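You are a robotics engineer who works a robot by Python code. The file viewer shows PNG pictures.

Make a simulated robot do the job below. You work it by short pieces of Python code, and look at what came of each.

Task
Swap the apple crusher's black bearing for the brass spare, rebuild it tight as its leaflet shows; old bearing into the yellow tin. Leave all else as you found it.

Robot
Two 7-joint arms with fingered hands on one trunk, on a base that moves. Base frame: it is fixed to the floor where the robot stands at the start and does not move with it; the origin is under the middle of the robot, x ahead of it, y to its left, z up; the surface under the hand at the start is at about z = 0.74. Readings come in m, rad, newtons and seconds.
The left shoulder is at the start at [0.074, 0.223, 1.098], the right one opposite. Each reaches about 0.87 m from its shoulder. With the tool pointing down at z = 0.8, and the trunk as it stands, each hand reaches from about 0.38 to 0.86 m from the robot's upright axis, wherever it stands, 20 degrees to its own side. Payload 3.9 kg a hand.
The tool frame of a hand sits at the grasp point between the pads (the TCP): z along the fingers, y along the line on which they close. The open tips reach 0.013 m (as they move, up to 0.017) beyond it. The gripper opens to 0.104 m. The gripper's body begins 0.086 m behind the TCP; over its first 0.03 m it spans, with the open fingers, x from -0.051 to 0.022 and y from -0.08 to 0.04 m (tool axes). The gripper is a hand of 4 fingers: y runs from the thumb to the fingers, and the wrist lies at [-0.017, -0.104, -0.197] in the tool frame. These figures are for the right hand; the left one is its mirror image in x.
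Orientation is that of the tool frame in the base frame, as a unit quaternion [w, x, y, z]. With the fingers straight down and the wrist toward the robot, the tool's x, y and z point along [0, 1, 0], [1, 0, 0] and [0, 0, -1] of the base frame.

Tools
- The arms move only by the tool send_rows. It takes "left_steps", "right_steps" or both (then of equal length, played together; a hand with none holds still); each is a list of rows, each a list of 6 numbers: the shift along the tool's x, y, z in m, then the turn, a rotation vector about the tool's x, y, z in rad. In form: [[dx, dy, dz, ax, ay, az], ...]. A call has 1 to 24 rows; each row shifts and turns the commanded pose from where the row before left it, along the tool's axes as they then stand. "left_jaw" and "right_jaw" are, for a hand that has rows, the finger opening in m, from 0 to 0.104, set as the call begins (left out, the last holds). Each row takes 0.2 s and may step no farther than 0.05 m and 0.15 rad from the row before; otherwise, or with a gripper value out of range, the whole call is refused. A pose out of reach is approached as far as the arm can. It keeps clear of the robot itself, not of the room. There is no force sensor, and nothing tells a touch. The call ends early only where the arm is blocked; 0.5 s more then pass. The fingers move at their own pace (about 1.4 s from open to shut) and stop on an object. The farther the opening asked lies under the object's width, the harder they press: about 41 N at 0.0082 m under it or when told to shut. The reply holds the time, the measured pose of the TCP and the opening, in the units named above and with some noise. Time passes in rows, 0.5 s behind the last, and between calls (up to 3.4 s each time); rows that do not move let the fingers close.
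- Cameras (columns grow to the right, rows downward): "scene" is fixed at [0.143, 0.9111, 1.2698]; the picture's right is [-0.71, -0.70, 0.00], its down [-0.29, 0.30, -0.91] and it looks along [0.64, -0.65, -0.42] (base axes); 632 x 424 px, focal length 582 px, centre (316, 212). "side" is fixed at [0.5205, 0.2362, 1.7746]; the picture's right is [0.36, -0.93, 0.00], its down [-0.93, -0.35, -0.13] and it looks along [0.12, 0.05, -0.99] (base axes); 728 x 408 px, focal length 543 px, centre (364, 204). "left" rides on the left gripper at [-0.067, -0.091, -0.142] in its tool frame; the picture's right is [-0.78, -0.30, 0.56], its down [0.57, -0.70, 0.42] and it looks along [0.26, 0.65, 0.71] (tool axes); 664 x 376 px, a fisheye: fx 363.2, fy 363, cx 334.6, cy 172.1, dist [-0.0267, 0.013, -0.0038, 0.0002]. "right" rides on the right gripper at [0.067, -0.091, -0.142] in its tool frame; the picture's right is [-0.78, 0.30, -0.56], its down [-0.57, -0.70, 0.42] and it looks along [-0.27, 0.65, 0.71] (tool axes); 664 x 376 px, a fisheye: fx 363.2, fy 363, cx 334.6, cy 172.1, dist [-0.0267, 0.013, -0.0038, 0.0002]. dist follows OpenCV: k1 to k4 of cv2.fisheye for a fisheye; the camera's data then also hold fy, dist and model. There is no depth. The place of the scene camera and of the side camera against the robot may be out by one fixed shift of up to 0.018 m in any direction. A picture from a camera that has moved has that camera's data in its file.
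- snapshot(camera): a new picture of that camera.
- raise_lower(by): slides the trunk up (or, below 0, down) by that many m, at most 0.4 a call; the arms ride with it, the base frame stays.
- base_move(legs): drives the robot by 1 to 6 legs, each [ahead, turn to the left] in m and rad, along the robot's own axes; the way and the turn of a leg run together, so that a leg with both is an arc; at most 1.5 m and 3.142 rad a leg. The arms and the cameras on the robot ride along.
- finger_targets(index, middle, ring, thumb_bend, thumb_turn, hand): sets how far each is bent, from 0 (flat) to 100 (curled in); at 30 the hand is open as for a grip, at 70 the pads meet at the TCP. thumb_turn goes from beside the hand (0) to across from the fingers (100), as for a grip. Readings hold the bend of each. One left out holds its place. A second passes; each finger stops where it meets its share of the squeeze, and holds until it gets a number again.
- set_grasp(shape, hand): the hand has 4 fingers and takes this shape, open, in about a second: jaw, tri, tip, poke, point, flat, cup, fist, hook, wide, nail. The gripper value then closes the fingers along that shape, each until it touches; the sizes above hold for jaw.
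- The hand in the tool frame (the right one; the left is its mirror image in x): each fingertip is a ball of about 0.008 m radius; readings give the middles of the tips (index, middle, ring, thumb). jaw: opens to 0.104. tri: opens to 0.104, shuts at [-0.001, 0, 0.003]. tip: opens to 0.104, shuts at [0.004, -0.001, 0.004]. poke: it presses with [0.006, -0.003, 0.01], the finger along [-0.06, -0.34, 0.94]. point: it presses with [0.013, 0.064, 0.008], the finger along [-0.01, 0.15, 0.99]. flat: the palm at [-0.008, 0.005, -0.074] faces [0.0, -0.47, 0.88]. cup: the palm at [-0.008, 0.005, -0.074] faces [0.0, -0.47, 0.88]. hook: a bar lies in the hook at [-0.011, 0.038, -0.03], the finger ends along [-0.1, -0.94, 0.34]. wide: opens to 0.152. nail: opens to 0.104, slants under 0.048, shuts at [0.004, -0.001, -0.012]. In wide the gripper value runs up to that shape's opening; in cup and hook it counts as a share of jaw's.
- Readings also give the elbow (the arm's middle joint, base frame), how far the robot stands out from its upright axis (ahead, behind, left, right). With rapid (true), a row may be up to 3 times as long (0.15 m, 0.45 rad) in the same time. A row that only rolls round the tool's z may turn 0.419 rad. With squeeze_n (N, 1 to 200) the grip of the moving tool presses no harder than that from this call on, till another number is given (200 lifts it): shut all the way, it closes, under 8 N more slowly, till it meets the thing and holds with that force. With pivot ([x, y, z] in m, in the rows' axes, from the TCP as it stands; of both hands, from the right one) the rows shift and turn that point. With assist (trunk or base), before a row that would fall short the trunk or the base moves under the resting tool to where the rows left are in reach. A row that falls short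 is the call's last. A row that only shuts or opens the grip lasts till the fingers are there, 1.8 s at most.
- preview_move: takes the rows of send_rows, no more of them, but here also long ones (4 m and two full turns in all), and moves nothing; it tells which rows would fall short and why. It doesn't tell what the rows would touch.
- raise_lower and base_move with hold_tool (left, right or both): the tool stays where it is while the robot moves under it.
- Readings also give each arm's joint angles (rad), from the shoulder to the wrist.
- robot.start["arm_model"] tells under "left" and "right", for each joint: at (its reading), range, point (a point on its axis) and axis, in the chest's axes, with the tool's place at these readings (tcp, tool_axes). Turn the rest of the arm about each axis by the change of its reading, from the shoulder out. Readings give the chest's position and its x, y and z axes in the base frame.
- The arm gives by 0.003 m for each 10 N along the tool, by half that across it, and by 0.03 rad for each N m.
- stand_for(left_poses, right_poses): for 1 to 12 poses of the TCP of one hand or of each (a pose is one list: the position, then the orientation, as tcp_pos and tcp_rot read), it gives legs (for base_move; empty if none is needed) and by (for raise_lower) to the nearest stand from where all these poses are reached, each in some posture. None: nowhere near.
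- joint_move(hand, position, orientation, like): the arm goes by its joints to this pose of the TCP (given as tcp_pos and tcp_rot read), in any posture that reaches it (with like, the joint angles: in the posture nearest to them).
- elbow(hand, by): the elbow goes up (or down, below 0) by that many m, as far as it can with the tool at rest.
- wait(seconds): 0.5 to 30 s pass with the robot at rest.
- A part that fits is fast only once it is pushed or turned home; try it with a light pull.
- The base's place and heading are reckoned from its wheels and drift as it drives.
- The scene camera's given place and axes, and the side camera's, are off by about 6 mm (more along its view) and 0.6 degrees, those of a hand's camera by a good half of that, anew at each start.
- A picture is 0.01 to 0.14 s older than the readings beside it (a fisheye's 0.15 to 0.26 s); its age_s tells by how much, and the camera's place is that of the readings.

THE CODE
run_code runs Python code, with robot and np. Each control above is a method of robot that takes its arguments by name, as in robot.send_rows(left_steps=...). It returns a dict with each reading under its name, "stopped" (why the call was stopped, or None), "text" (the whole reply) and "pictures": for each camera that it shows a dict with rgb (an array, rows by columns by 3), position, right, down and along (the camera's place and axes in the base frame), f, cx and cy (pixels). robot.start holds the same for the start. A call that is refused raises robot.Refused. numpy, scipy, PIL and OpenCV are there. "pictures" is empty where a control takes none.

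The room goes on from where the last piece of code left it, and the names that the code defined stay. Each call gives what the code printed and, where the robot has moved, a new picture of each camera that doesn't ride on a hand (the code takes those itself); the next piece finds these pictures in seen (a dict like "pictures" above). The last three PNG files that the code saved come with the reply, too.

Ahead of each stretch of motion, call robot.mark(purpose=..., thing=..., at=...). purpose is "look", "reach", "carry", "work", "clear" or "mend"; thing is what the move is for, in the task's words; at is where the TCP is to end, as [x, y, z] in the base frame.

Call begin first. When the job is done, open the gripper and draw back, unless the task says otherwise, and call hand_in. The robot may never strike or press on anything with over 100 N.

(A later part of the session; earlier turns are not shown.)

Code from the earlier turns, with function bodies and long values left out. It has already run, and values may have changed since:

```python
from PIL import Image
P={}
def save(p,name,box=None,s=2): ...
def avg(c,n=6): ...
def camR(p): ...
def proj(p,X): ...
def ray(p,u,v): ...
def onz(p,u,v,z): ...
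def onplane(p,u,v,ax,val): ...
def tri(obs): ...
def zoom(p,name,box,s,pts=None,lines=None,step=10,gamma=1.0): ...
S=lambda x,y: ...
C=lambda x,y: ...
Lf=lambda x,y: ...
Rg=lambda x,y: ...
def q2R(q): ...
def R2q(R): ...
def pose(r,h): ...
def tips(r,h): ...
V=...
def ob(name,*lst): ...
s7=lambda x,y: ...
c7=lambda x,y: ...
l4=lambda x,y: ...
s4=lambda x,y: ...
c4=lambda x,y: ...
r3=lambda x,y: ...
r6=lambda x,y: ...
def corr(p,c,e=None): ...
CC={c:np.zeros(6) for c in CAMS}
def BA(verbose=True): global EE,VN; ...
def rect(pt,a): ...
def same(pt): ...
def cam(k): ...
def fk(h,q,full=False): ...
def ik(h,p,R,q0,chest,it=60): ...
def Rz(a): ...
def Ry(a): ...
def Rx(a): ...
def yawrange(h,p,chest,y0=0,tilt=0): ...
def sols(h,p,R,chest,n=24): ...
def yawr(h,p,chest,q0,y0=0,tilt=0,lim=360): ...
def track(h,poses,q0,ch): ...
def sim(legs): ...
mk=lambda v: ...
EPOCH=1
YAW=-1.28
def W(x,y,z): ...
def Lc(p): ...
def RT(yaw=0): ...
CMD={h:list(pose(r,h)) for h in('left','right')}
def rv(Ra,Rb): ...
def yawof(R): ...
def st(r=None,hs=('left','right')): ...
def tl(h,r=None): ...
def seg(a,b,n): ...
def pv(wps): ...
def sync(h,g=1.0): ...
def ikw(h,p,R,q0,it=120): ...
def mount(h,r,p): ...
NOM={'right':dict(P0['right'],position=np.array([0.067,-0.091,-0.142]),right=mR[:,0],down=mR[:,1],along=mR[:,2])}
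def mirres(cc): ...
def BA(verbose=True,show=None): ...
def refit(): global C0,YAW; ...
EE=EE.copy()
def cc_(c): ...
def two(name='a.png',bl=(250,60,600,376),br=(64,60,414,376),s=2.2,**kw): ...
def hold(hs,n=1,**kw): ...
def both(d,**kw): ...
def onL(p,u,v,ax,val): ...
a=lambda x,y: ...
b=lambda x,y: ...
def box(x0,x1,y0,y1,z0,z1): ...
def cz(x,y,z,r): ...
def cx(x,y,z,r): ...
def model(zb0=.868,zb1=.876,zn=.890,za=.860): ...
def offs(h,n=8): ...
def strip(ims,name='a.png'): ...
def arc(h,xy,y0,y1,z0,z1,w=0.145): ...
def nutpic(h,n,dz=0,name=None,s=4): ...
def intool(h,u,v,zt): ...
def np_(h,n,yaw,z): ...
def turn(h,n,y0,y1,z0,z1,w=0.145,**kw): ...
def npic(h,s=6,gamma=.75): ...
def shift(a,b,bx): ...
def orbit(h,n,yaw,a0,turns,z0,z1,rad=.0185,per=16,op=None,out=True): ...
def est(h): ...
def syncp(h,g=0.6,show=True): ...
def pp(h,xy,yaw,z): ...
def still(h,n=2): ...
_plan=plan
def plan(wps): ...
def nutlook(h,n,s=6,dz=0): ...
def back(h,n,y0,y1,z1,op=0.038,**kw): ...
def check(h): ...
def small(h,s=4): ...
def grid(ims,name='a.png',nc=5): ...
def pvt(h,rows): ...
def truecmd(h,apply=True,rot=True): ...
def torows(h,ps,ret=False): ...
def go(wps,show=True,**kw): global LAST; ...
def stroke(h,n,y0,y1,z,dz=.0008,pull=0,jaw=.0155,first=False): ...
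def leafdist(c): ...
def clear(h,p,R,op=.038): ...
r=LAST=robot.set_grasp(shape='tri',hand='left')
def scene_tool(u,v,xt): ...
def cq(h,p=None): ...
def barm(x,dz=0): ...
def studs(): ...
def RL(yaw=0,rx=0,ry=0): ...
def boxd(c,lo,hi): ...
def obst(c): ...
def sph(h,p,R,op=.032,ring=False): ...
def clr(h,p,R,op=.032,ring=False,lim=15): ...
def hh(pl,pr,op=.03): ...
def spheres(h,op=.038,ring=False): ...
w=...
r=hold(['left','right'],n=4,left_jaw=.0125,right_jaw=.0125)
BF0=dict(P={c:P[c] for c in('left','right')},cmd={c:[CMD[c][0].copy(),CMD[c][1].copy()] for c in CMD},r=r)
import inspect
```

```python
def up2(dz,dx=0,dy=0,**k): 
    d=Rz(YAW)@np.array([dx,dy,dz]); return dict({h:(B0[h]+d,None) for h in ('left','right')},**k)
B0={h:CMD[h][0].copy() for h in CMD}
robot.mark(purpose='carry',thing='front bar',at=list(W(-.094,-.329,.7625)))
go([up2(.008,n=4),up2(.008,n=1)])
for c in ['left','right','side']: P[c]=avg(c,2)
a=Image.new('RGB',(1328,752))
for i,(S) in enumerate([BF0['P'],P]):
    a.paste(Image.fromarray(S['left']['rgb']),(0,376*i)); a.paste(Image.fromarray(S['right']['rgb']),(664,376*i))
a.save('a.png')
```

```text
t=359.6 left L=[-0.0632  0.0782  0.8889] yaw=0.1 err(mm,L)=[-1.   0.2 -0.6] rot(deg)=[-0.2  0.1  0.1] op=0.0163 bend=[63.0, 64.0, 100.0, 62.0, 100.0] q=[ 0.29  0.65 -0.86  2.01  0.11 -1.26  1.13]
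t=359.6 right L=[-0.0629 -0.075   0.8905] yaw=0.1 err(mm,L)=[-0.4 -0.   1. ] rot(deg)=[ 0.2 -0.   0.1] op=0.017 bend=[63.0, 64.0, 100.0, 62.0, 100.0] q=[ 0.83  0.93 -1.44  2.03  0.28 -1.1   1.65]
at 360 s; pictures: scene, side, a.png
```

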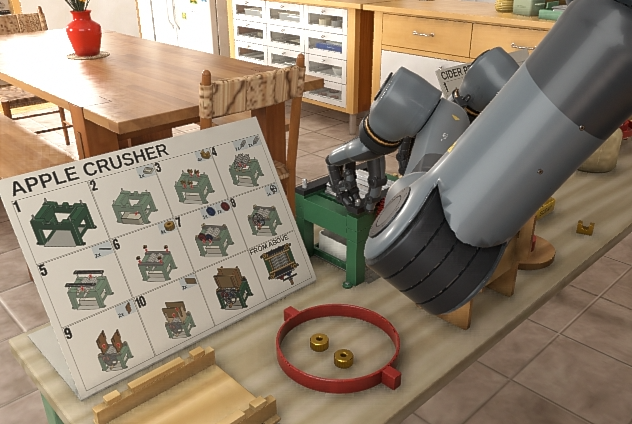

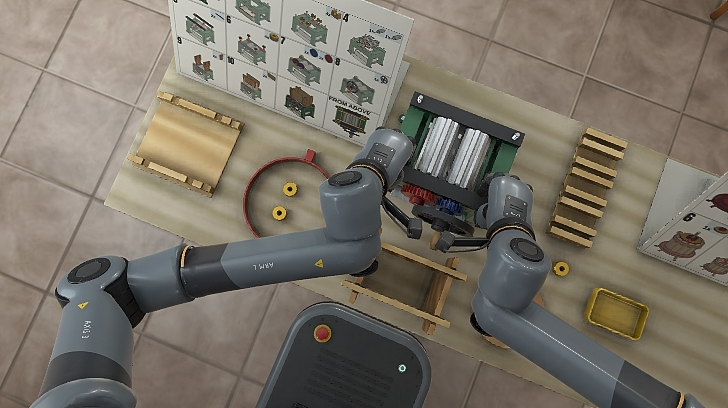

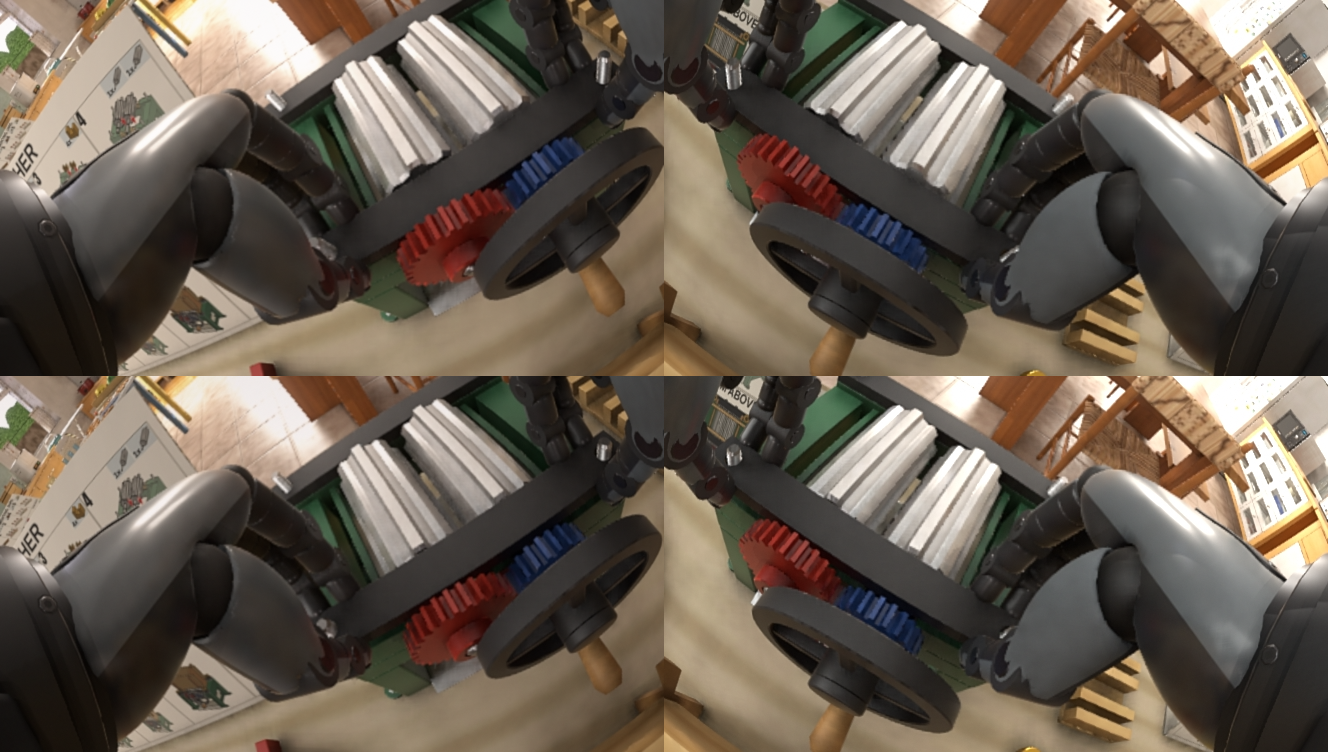

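```python
BF1=dict(P={c:P[c] for c in P},cmd={h:[CMD[h][0].copy(),CMD[h][1].copy()] for h in CMD})
go([up2(.026,n=5),up2(.026,n=1)])
for c in ['left','right','side']: P[c]=avg(c,3)
BF2=dict(P={c:P[c] for c in P},cmd={h:[CMD[h][0].copy(),CMD[h][1].copy()] for h in CMD})
two('a.png',bl=(280,0,664,376),br=(0,0,384,376),s=2.0,gamma=.7)
```

```text
t=361.5 left L=[-0.0609  0.0778  0.9069] yaw=0.2 err(mm,L)=[ 1.4 -0.1 -0.6] rot(deg)=[-0.2  0.1  0.2] op=0.0155 bend=[63.0, 64.0, 100.0, 63.0, 100.0] q=[ 0.31  0.67 -0.85  2.05  0.14 -1.3   1.13]
t=361.5 right L=[-0.0604 -0.0755  0.9077] yaw=0.1 err(mm,L)=[ 2.1 -0.5  0.2] rot(deg)=[ 0.1 -0.   0.1] op=0.0171 bend=[64.0, 64.0, 100.0, 62.0, 100.0] q=[ 0.85  0.95 -1.41  2.07  0.31 -1.12  1.64]
at 361 s; pictures: scene, side, a.png
```

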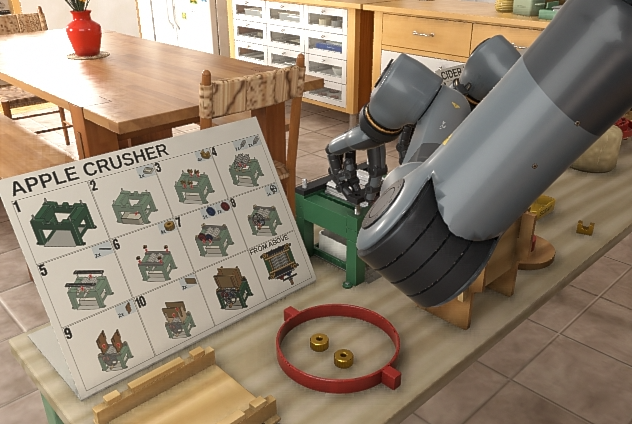

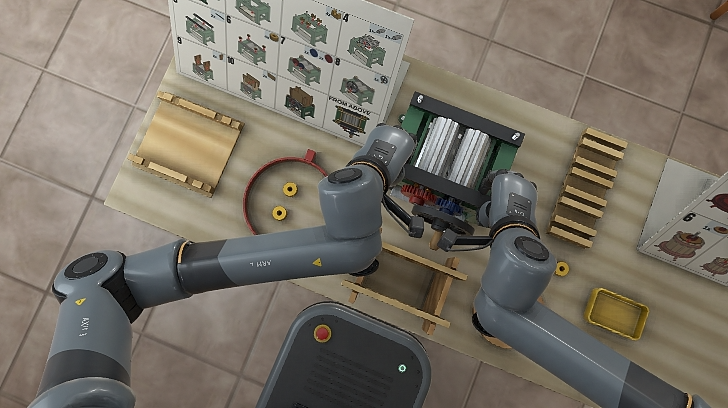

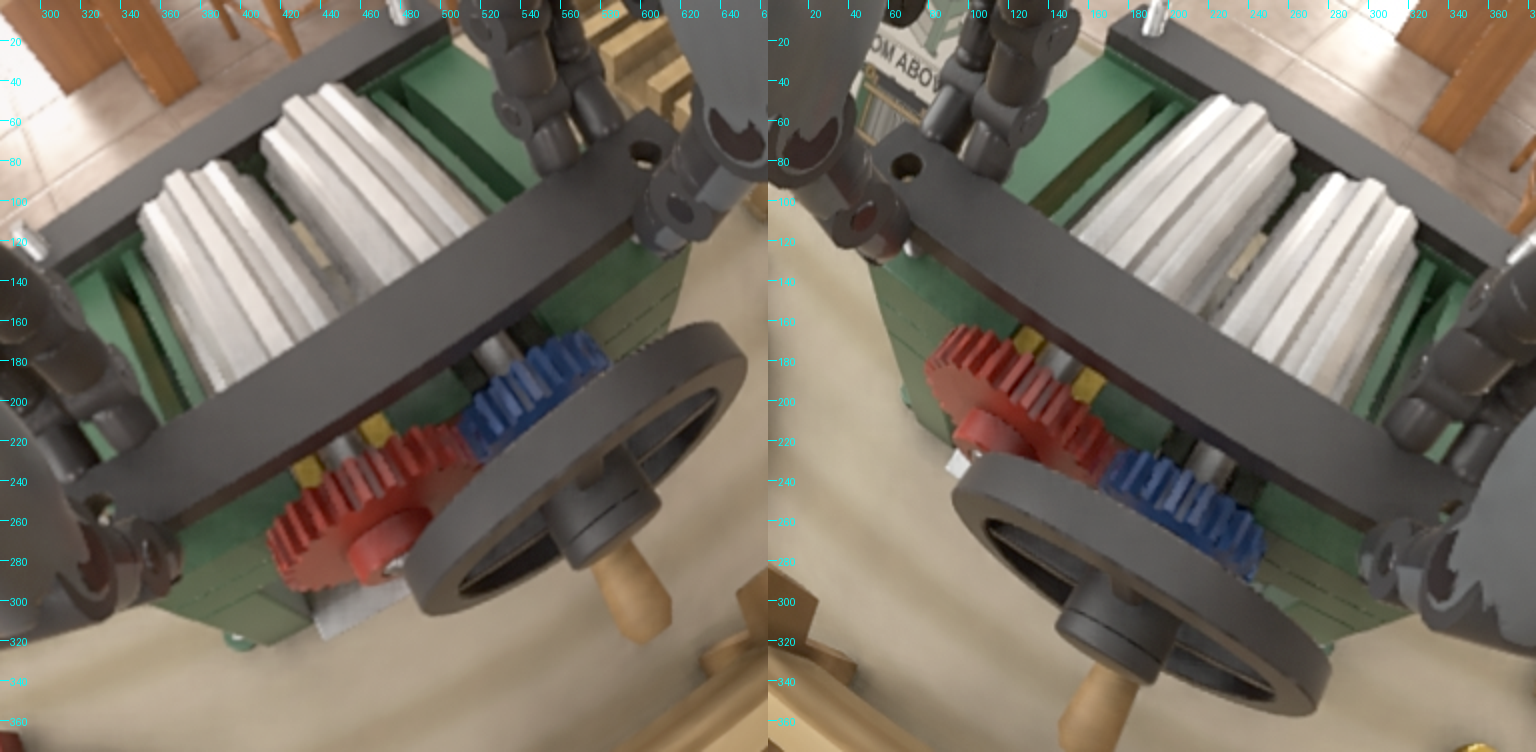

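```python
a=zoom(cc_('left'),None,(470,130,600,230),6,gamma=.55); b=zoom(cc_('right'),None,(100,140,270,260),5,gamma=.55); strip([a,b],'a.png')
wp=[up2(.058,dy=-.004,v=.016),up2(.060,dy=-.03,v=.026),up2(.060,dx=-.02,dy=-.21,v=.04),up2(.045,dx=-.0315,dy=-.25,v=.035),up2(.0,dx=-.0315,dy=-.254,v=.03),up2(-.095,dx=-.0315,dy=-.254,v=.028)]
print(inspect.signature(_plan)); pv(wp)
o=plan(wp)
for h in o: print(h,[tuple(Lc(x[0]).round(3)) for x in o[h]])
```

```text
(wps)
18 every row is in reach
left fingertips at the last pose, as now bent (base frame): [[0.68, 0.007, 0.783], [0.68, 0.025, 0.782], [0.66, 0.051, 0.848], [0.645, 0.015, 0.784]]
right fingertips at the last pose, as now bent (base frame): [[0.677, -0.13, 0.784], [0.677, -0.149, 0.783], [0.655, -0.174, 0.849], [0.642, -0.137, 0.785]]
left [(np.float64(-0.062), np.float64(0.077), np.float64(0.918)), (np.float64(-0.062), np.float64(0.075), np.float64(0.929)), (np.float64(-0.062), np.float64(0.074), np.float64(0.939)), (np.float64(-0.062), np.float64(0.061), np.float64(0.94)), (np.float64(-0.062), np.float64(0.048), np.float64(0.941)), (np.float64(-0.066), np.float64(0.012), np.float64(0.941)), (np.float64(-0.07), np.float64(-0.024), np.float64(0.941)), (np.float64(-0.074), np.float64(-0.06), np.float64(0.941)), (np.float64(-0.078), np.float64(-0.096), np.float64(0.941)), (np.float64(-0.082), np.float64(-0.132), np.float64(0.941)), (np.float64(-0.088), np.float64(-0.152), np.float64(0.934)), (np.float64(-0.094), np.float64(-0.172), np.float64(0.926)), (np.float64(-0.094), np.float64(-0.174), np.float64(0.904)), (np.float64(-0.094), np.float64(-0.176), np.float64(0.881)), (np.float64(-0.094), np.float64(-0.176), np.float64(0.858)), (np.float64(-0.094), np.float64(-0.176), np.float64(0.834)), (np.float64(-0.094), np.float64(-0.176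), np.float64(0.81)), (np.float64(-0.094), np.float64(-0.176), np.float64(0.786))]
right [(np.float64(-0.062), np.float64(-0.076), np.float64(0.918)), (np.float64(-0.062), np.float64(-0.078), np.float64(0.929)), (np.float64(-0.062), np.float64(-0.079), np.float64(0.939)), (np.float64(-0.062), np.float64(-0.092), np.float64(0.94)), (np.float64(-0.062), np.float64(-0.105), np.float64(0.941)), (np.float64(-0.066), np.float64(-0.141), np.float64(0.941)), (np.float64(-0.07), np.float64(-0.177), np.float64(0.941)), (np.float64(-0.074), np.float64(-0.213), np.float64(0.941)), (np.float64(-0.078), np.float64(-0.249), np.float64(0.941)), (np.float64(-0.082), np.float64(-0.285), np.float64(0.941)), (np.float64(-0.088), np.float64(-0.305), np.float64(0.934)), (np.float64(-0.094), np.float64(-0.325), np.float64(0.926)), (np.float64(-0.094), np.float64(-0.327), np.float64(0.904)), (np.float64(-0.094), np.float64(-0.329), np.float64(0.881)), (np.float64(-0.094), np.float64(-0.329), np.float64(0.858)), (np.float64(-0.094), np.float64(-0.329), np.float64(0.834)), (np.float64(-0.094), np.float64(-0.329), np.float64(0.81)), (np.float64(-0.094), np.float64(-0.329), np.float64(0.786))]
at 361 s; pictures: scene, side, a.png
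```

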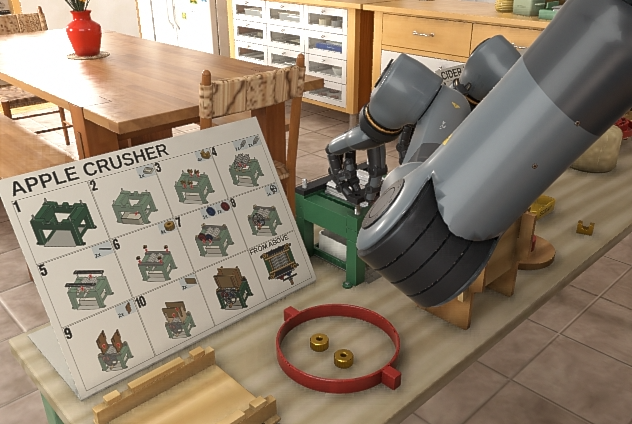

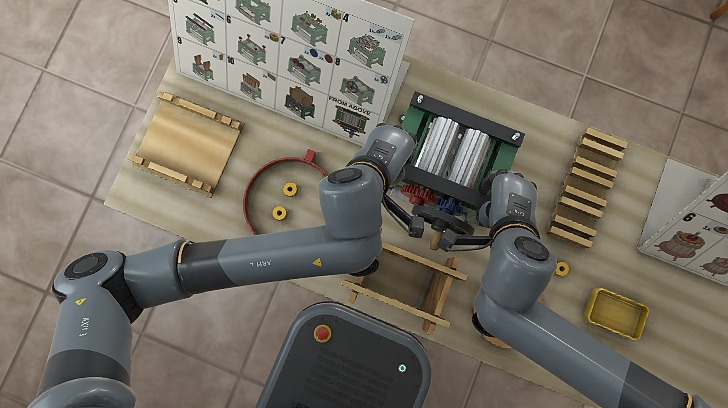

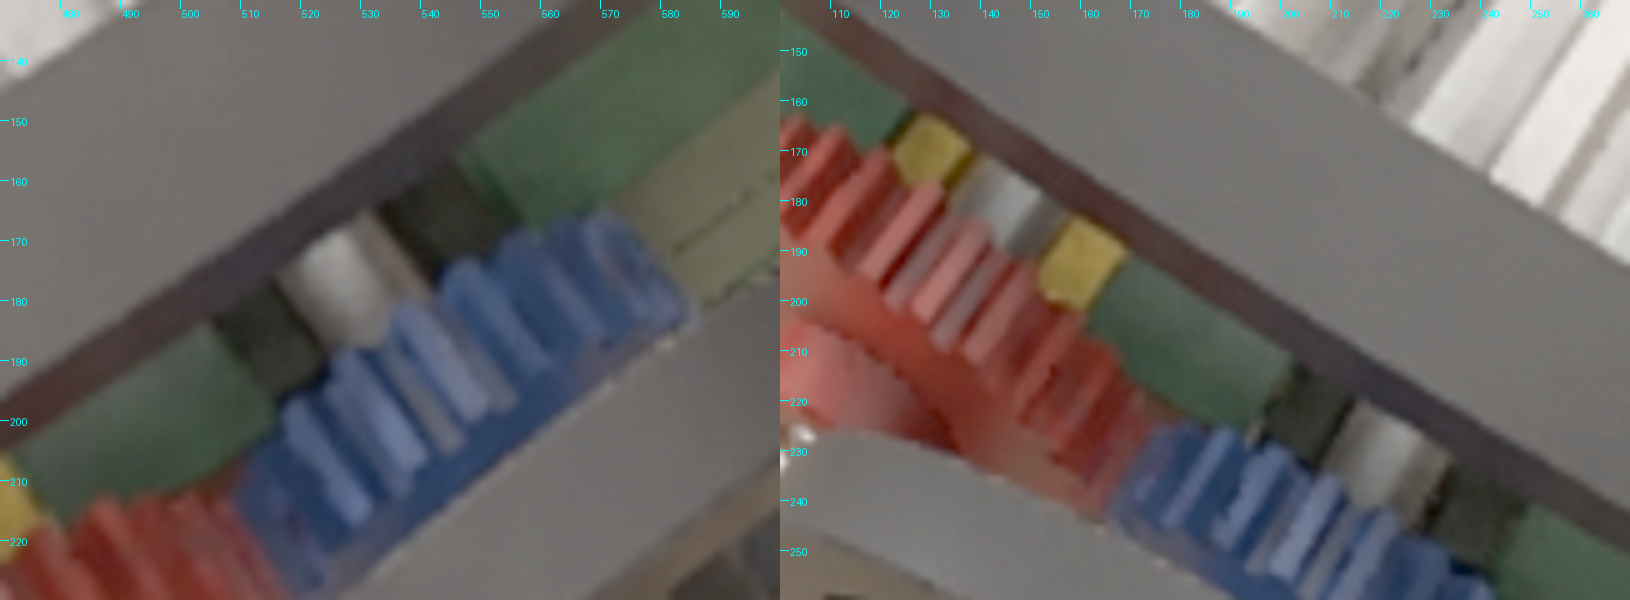

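```python
go(wp[:-1]+[up2(-.085,dx=-.0315,dy=-.254,v=.028),up2(-.085,dx=-.0315,dy=-.254,n=1)])
for c in ['left','right','side']: P[c]=avg(c,3)
two('a.png',bl=(200,0,664,376),br=(0,0,464,376),s=1.7,gamma=.7)
zoom(P['side'],'b.png',(400,60,660,300),4,gamma=.8,step=20)
```

```text
t=365.6 left L=[-0.0934 -0.1762  0.7965] yaw=0.1 err(mm,L)=[ 0.3 -0.1 -0. ] rot(deg)=[-0.2  0.1  0.1] op=0.0166 bend=[64.0, 63.0, 100.0, 62.0, 100.0] q=[ 0.63  0.02 -1.32  1.25 -0.05 -1.22  1.58]
t=365.6 right L=[-0.0952 -0.3292  0.7971] yaw=-0.2 err(mm,L)=[-1.3 -0.3  0.6] rot(deg)=[-0.2  0.2 -0.2] op=0.0171 bend=[64.0, 64.0, 100.0, 62.0, 100.0] q=[ 0.43  1.36 -1.32  1.81  0.01 -0.41  1.68]
at 366 s; pictures: scene, side, a.png, b.png
```

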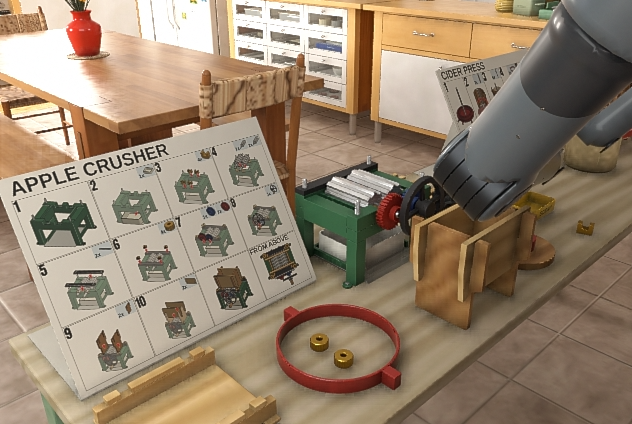

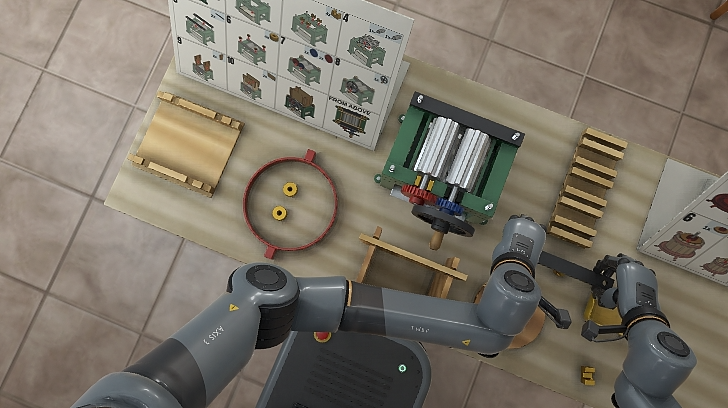

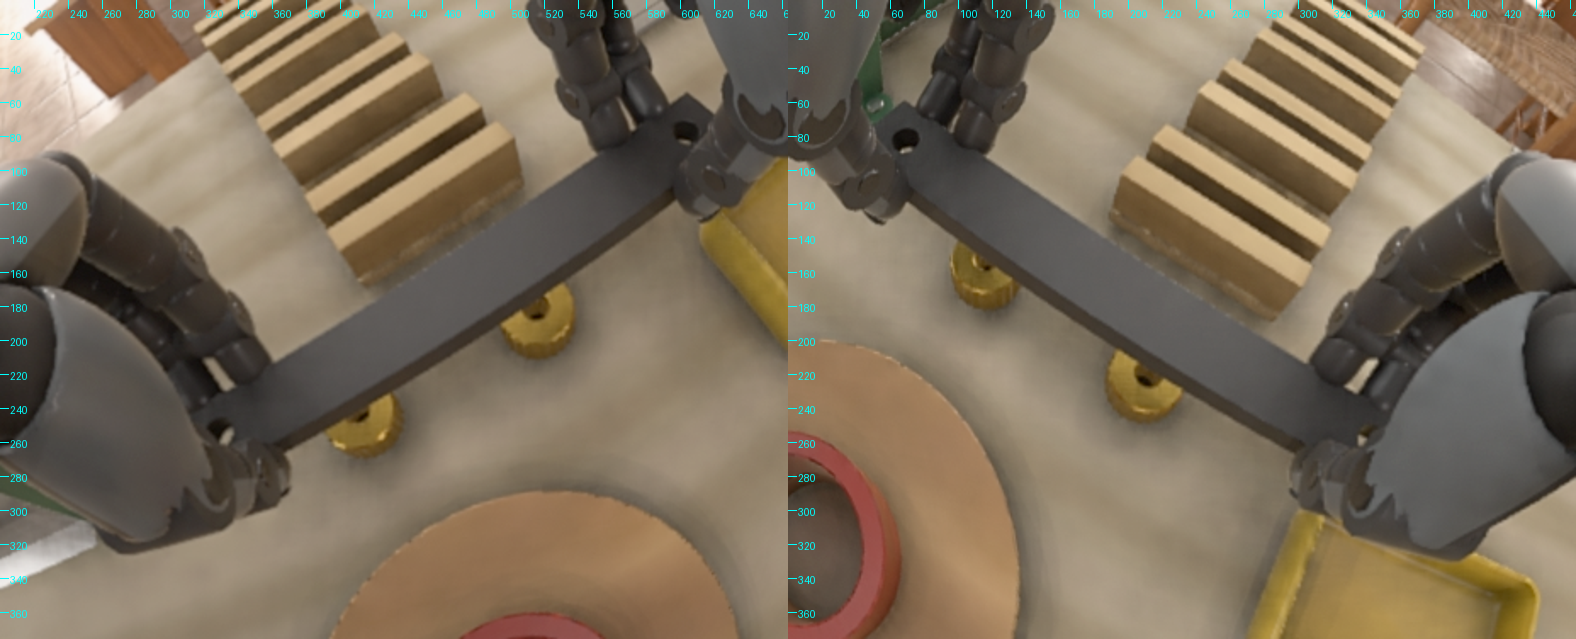

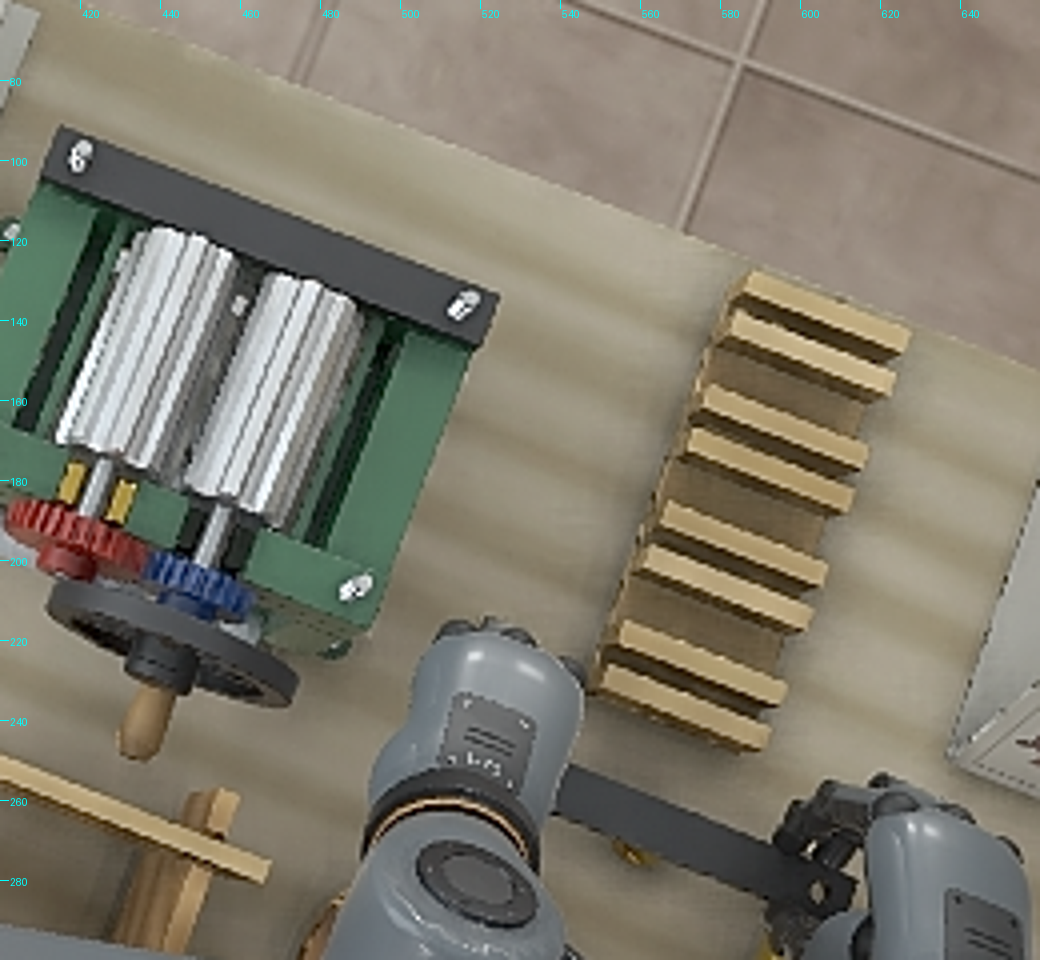

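```python
cl,cr=cq('left'),cq('right')
for n,(a,b) in dict(FR=((413.5,244),(116.5,156)),BR=((516.5,182.5),(211,220.6)),hL=((329,255),(68,81.8))).items():
    X,e=tri([(cl,*a),(cr,*b)]); print(n,Lc(X).round(4),e)
print('hR',onL(cl,603,77,2,.7965),'hL',onL(cr,68,81.8,2,.7965))
for z in (.76,.767,.775): print(z,onL(cr,299,303,2,z),onL(cr,275,374,2,z),onL(cr,438,340,2,z),onL(cl,612,134,2,z),onL(cl,663,200,2,z))
sd=corr(P['side'],CC['side']+VN.get('side5',0),EE if False else None)
print(V.keys(),EPOCH)
```

```text
FR [-0.0935 -0.2032  0.7546] [[0.3, -0.3], [-0.5, -0.1]]
BR [-0.0959 -0.2727  0.7567] [[-0.1, -0.9], [-0.8, 0.5]]
hL [-0.0955 -0.1685  0.797 ] [[0.1, -0.6], [-0.6, 0.2]]
hR [-0.0957 -0.3391  0.7965] hL [-0.095  -0.1683  0.7965]
0.76 [-0.1144 -0.3379  0.76  ] [-0.1577 -0.3401  0.76  ] [-0.0977 -0.4419  0.76  ] [-0.109  -0.3383  0.76  ] [-0.1586 -0.3357  0.76  ]
0.767 [-0.1168 -0.3357  0.767 ] [-0.1585 -0.3378  0.767 ] [-0.1008 -0.4358  0.767 ] [-0.1117 -0.3343  0.767 ] [-0.1595 -0.3317  0.767 ]
0.775 [-0.1197 -0.3332  0.775 ] [-0.1595 -0.3352  0.775 ] [-0.1043 -0.4288  0.775 ] [-0.1149 -0.3296  0.775 ] [-0.1606 -0.3272  0.775 ]
dict_keys(['side0', 'scene0', 'left0', 'right0', 'left1', 'right1', 'right2', 'left3', 'right3', 'left4', 'right4', 'side5', 'scene5', 'right6', 'right7', 'right8', 'left9']) 1
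at 366 s; pictures: none, as the robot has not moved
```

```python
for n,(a,b) in dict(ribL=((391,134.7),(196,101)),ribR=((503,81),(303.5,167.6))).items():
    X,e=tri([(cl,*a),(cr,*b)]); print(n,Lc(X).round(4),e)
def tinbox(z,y0=-.335): return box(-.185,-.105,y0-.10,y0,.742,z)
a=zoom(cl,None,(560,40,664,220),4.5,gamma=.7,lines=tinbox(.767)); b=zoom(cr,None,(250,230,460,376),4.5,gamma=.7,lines=tinbox(.767)); strip([a,b],'a.png')
s0=cam('side5'); zoom(s0,'b.png',(540,240,680,400),6,lines=tinbox(.767),gamma=.8)
```

```text
ribL [-0.0438 -0.2263  0.7832] [[5.7, 4.7], [1.8, -7.1]]
ribR [-0.0416 -0.3042  0.7735] [[-0.2, -1.4], [-1.2, 0.8]]
at 366 s; pictures: a.png, b.png
```

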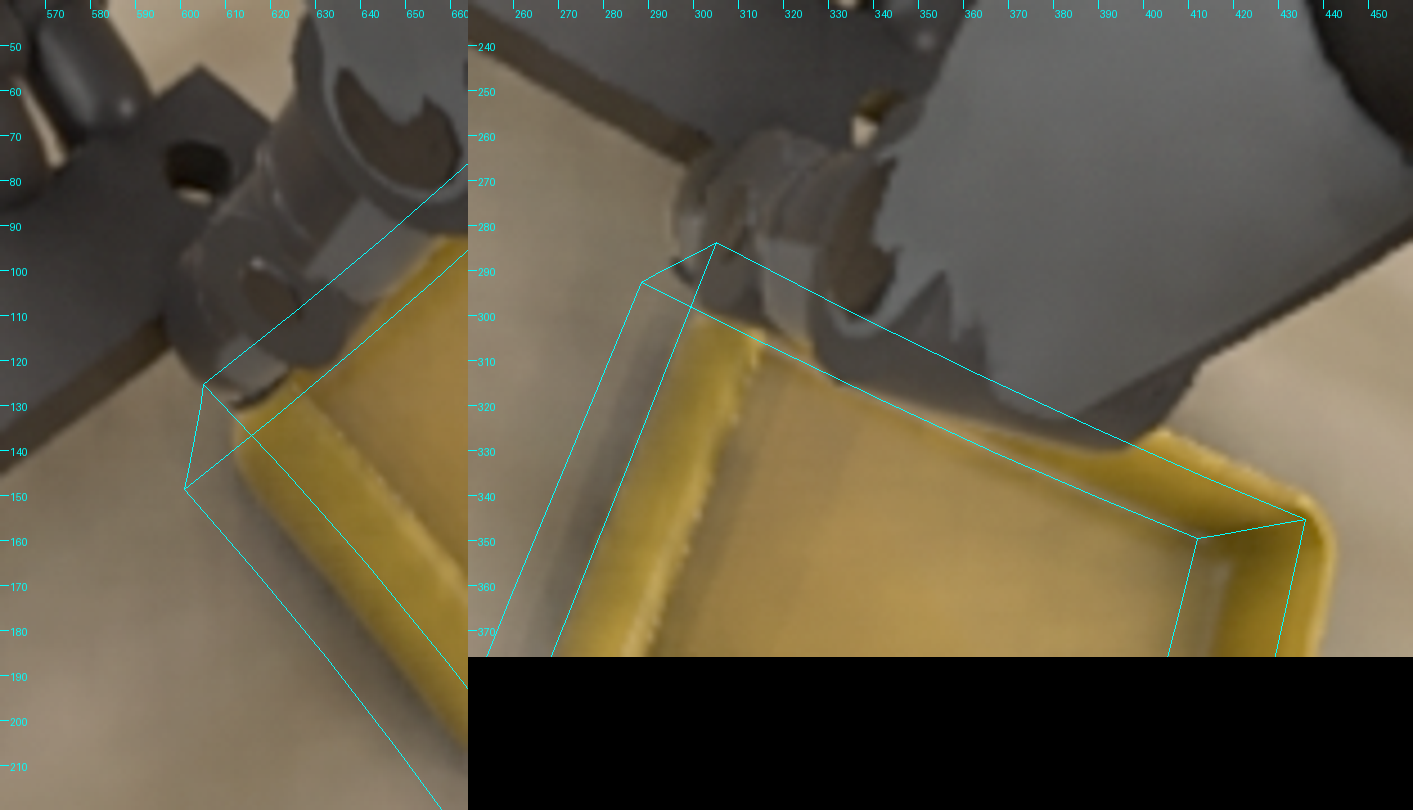

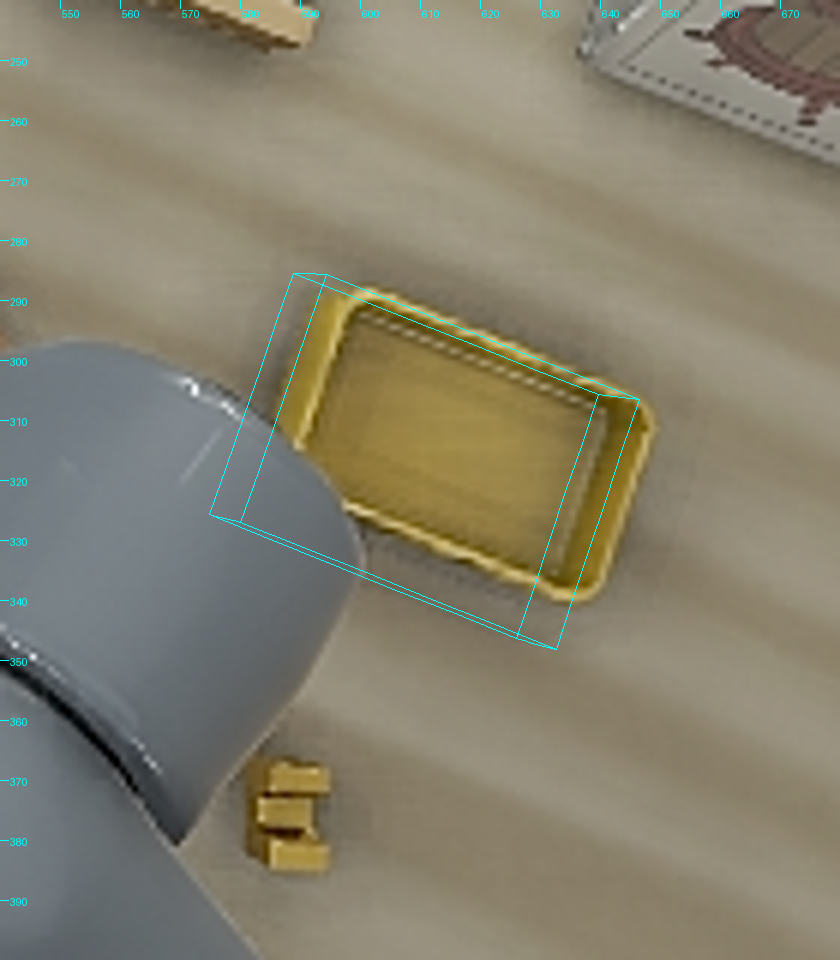

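```python
robot.mark(purpose='carry',thing='front bar',at=list(W(-.094,-.323,.7625)))
go([up2(-.105,dx=-.0315,dy=-.248,n=2),up2(-.115,dx=-.0315,dy=-.248,n=2),up2(-.119,dx=-.0315,dy=-.248,n=2),up2(-.119,dx=-.0315,dy=-.248,n=1)])
for c in ['left','right','side']: P[c]=avg(c,3)
BF3=dict(P={c:P[c] for c in P},cmd={h:[CMD[h][0].copy(),CMD[h][1].copy()] for h in CMD})
two('a.png',bl=(200,0,664,376),br=(0,0,464,376),s=1.7,gamma=.7)
```

```text
t=367.4 left L=[-0.0939 -0.1691  0.7636] yaw=0.1 err(mm,L)=[-0.2  1.   1.1] rot(deg)=[-0.2  0.1  0.1] op=0.0166 bend=[63.0, 63.0, 100.0, 62.0, 100.0] q=[ 0.62  0.01 -1.36  1.15 -0.06 -1.13  1.63]
t=367.4 right L=[-0.091  -0.3221  0.7743] yaw=-0.1 err(mm,L)=[ 3.   0.8 11.8] rot(deg)=[-0.1 -0.5 -0.1] op=0.0178 bend=[65.0, 65.0, 100.0, 62.0, 100.0] q=[ 0.39  1.27 -1.29  1.72 -0.05 -0.4   1.69]
at 367 s; pictures: scene, side, a.png
```

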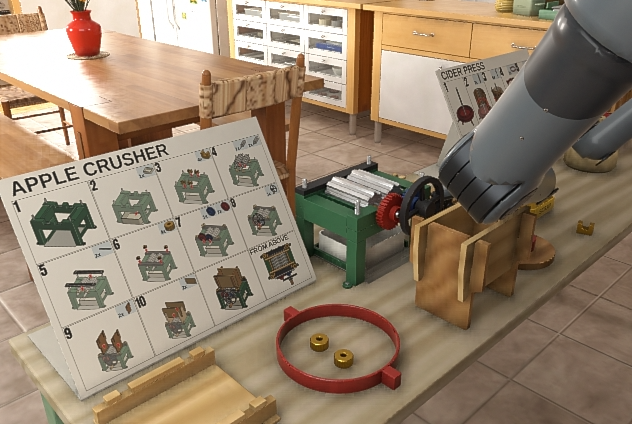

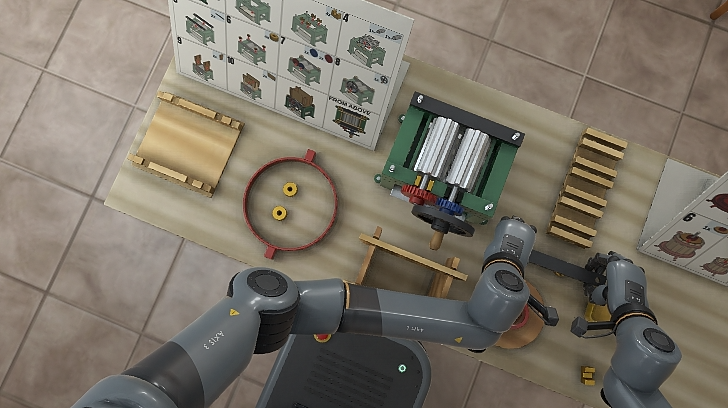

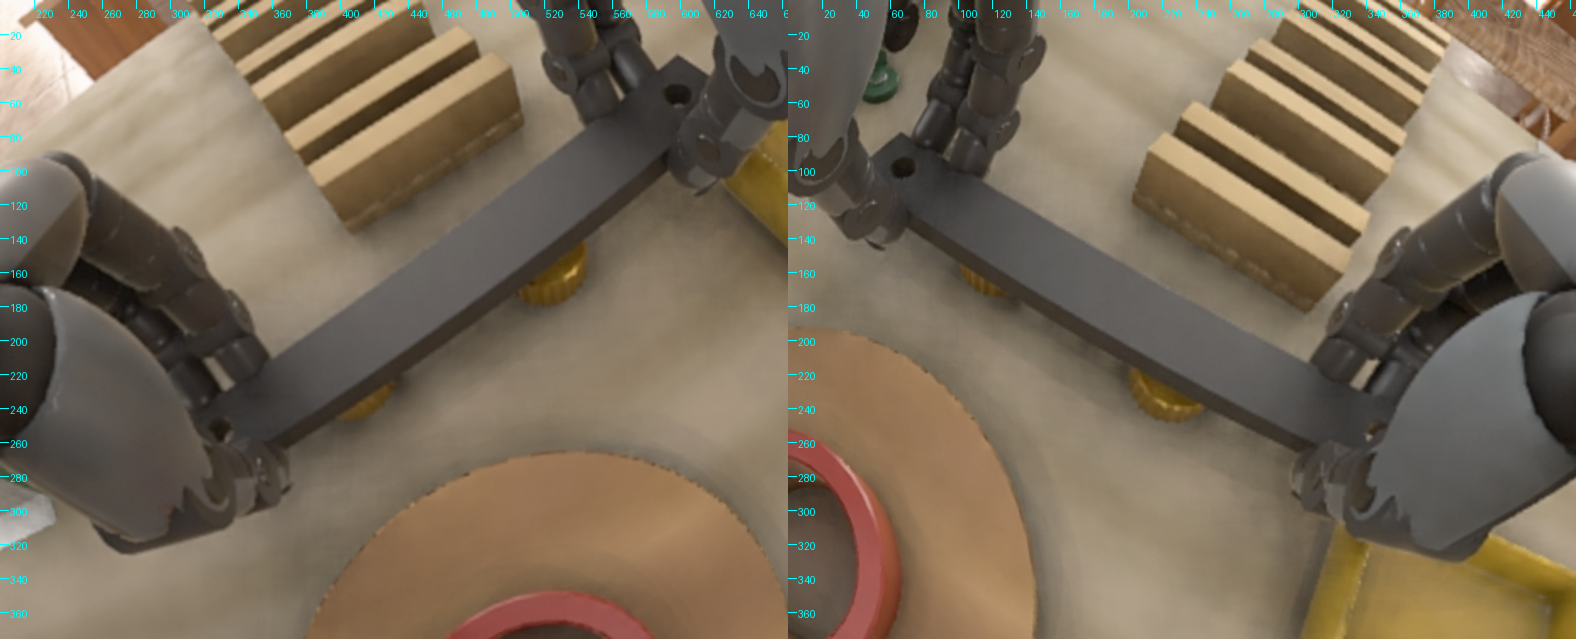

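```python
print(LAST['text'])
P['scene']=avg('scene',3)
zoom(P['scene'],'a.png',(420,40,632,280),4,gamma=.8,step=20)
zoom(P['side'],'b.png',(520,180,728,408),4.5,gamma=.7,step=20)
a=zoom(cc_('left'),None,(470,0,664,160),4,gamma=.6); b=zoom(cc_('right'),None,(250,100,460,376),3,gamma=.6); strip([a,b],'c.png')
```

```text
time_s: 367.4
left_tcp_pos: [0.6636, 0.0218, 0.7636]
left_tcp_rot: [0.031, 0.713, 0.7, -0.033]
left_opening: 0.0166
left_shape: tri
left_bend: [63.0, 63.0, 100.0, 62.0, 100.0]
left_fingertips: [[-0.0077, 0.0156, 0.0035], [0.0113, 0.0152, 0.0043], [0.0299, -0.005, -0.0645], [-0.0004, -0.0183, 0.0017]]
left_joint angles: [0.62, 0.01, -1.365, 1.152, -0.059, -1.131, 1.628]
left_elbow: [0.4284, 0.3673, 1.0422]
right_tcp_pos: [0.6636, -0.1313, 0.7743]
right_tcp_rot: [-0.033, 0.714, 0.699, 0.04]
right_opening: 0.0178
right_shape: tri
right_bend: [65.0, 65.0, 100.0, 62.0, 100.0]
right_fingertips: [[0.0081, 0.0163, 0.0034], [-0.0112, 0.0153, 0.0031], [-0.03, -0.0052, -0.0649], [-0.0014, -0.0176, 0.0017]]
right_joint angles: [0.386, 1.274, -1.288, 1.723, -0.047, -0.398, 1.686]
right_elbow: [0.3196, -0.2935, 1.1819]
left joints allow a turn about the tool's z of: [2.094, -0.349]
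right joints allow a turn about the tool's z of: [0.698, -5.934]
trunk travel left (down, up): [-0.729, 0.211]
robot x, y, heading: [0.1799, 0.1936, -0.033]
stands out: [0.55, 0.239, 0.288, 0.55]
chest position: [0.1773, 0.1961, 1.2772]
chest axes: [[0.9995, -0.0329, 0.0021], [0.0329, 0.9995, -0.001], [-0.0021, 0.0011, 1.0]]
at 367 s; pictures: a.png, b.png, c.png
```

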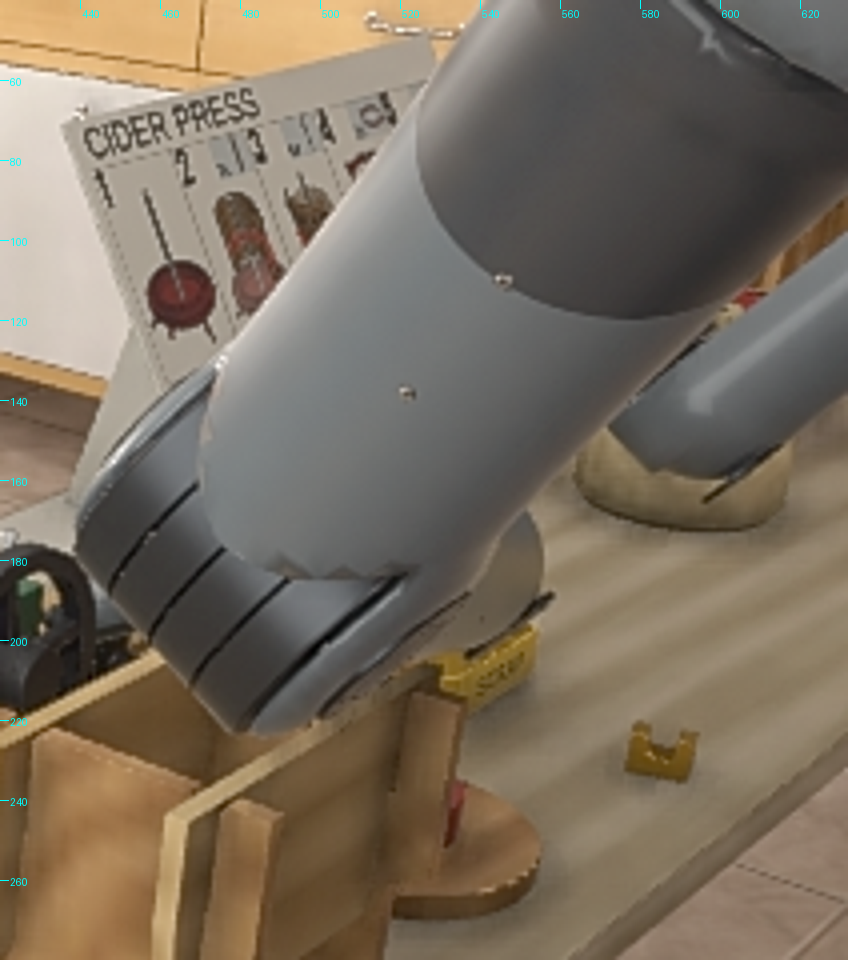

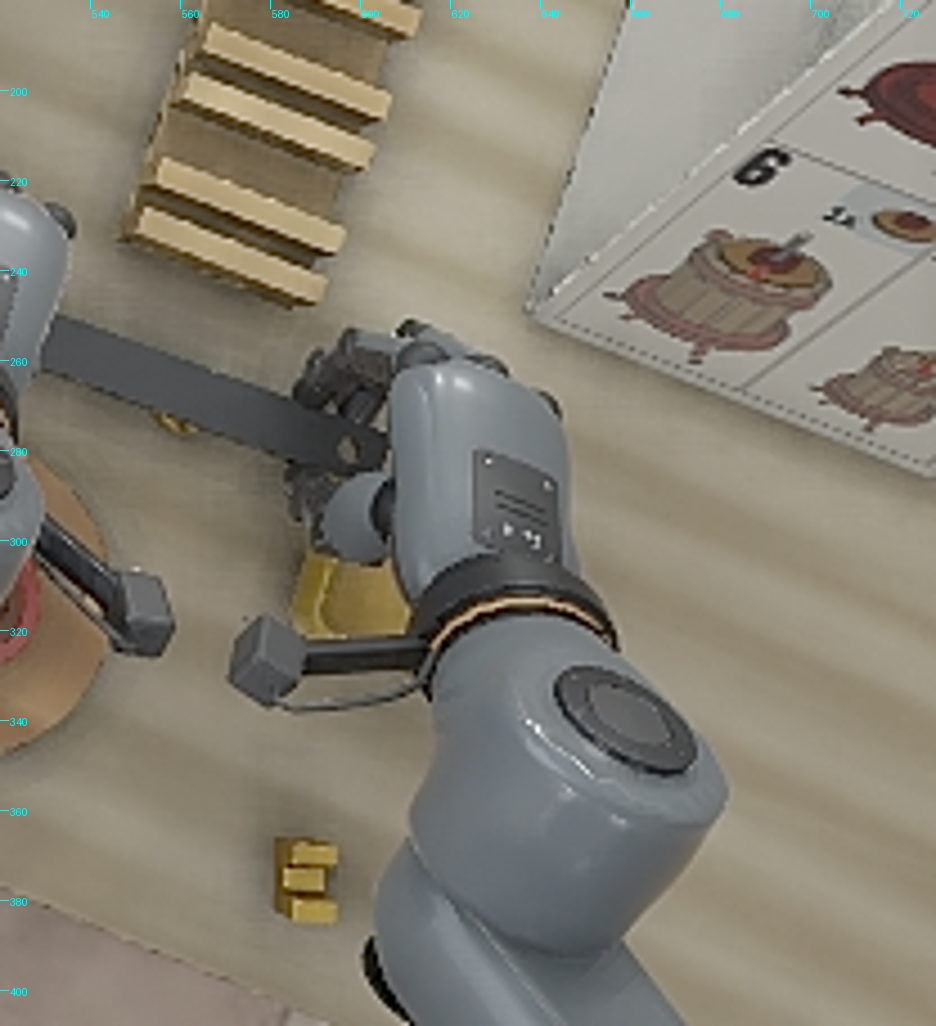

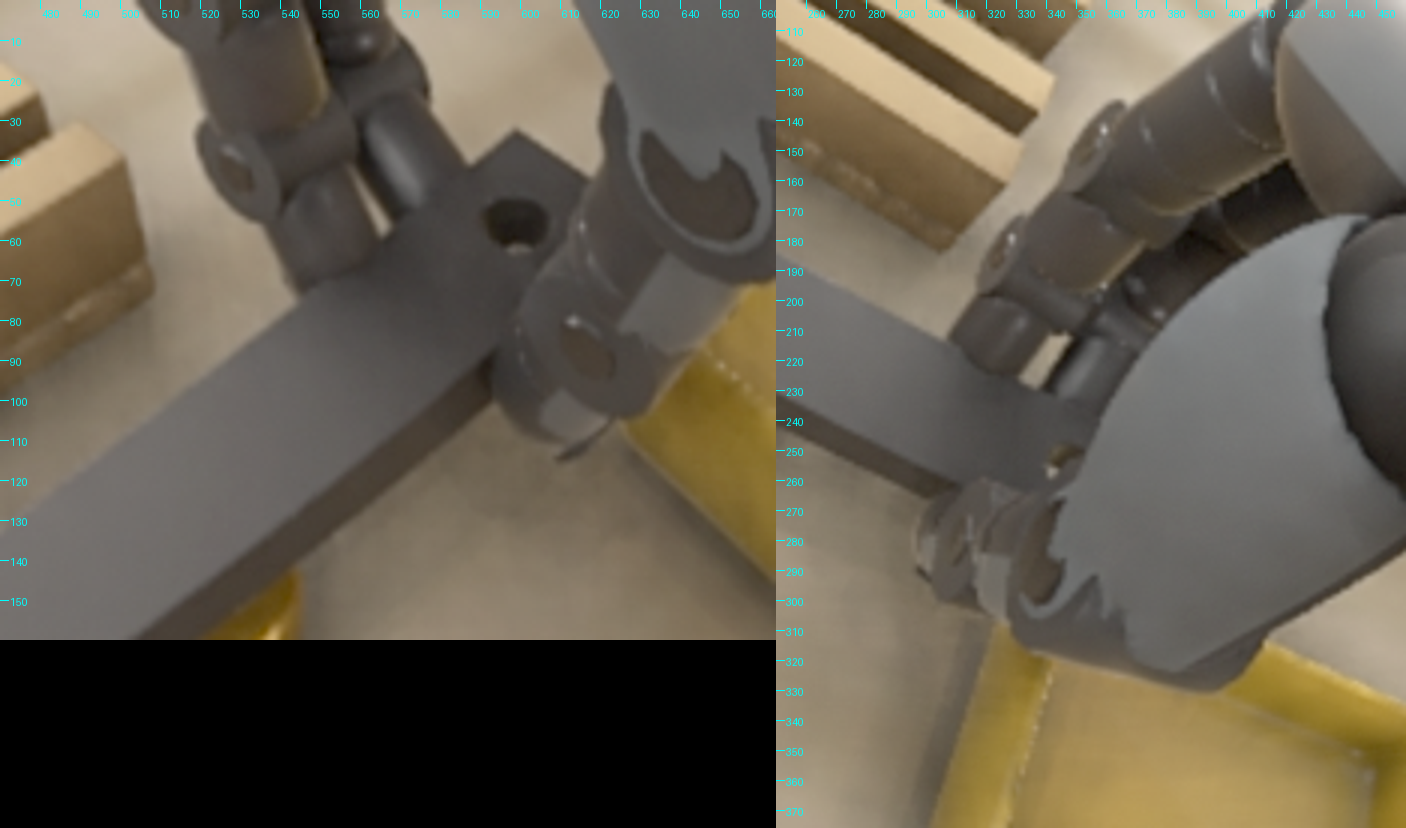

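```python
def ca(h):
    c=corr(NOM[h],CC[h]); t,R=pose(LAST,h); return dict(c,rgb=P[h]['rgb'],position=t+R@c['position'],right=R@c['right'],down=R@c['down'],along=R@c['along'])
print('old right cam', [onL(cr,u,v,2,.766).round(4) for u,v in [(312,305),(303,335),(287,372),(405,326),(435,339)]])
c2=ca('right'); print('now', [onL(c2,u,v,2,.766).round(4) for u,v in [(337,318),(328,345),(316,374),(415,315),(458,335)]])
print('side',[onL(s0,u,v,2,.766).round(4) for u,v in [(596.5,292),(601,288),(589,313),(644,304.5)]])
c1=ca('left'); print('bar corner',onL(c1,599,33,2,.7755), 'hole',onL(c1,599,55,2,.775))
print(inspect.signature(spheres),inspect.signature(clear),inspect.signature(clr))
```

```text
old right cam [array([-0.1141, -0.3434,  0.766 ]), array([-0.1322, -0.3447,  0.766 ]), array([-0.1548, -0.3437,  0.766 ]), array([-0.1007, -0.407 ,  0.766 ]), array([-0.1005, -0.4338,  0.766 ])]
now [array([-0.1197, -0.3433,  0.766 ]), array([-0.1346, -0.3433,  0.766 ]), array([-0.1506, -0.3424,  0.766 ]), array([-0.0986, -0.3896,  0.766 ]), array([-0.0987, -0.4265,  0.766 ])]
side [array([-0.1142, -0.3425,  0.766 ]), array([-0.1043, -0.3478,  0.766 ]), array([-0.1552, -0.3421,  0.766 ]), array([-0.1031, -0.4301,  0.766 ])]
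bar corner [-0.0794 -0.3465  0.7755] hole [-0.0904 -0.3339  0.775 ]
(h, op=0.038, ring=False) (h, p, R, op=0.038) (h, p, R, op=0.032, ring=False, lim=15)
at 367 s; pictures: none, as the robot has not moved
```

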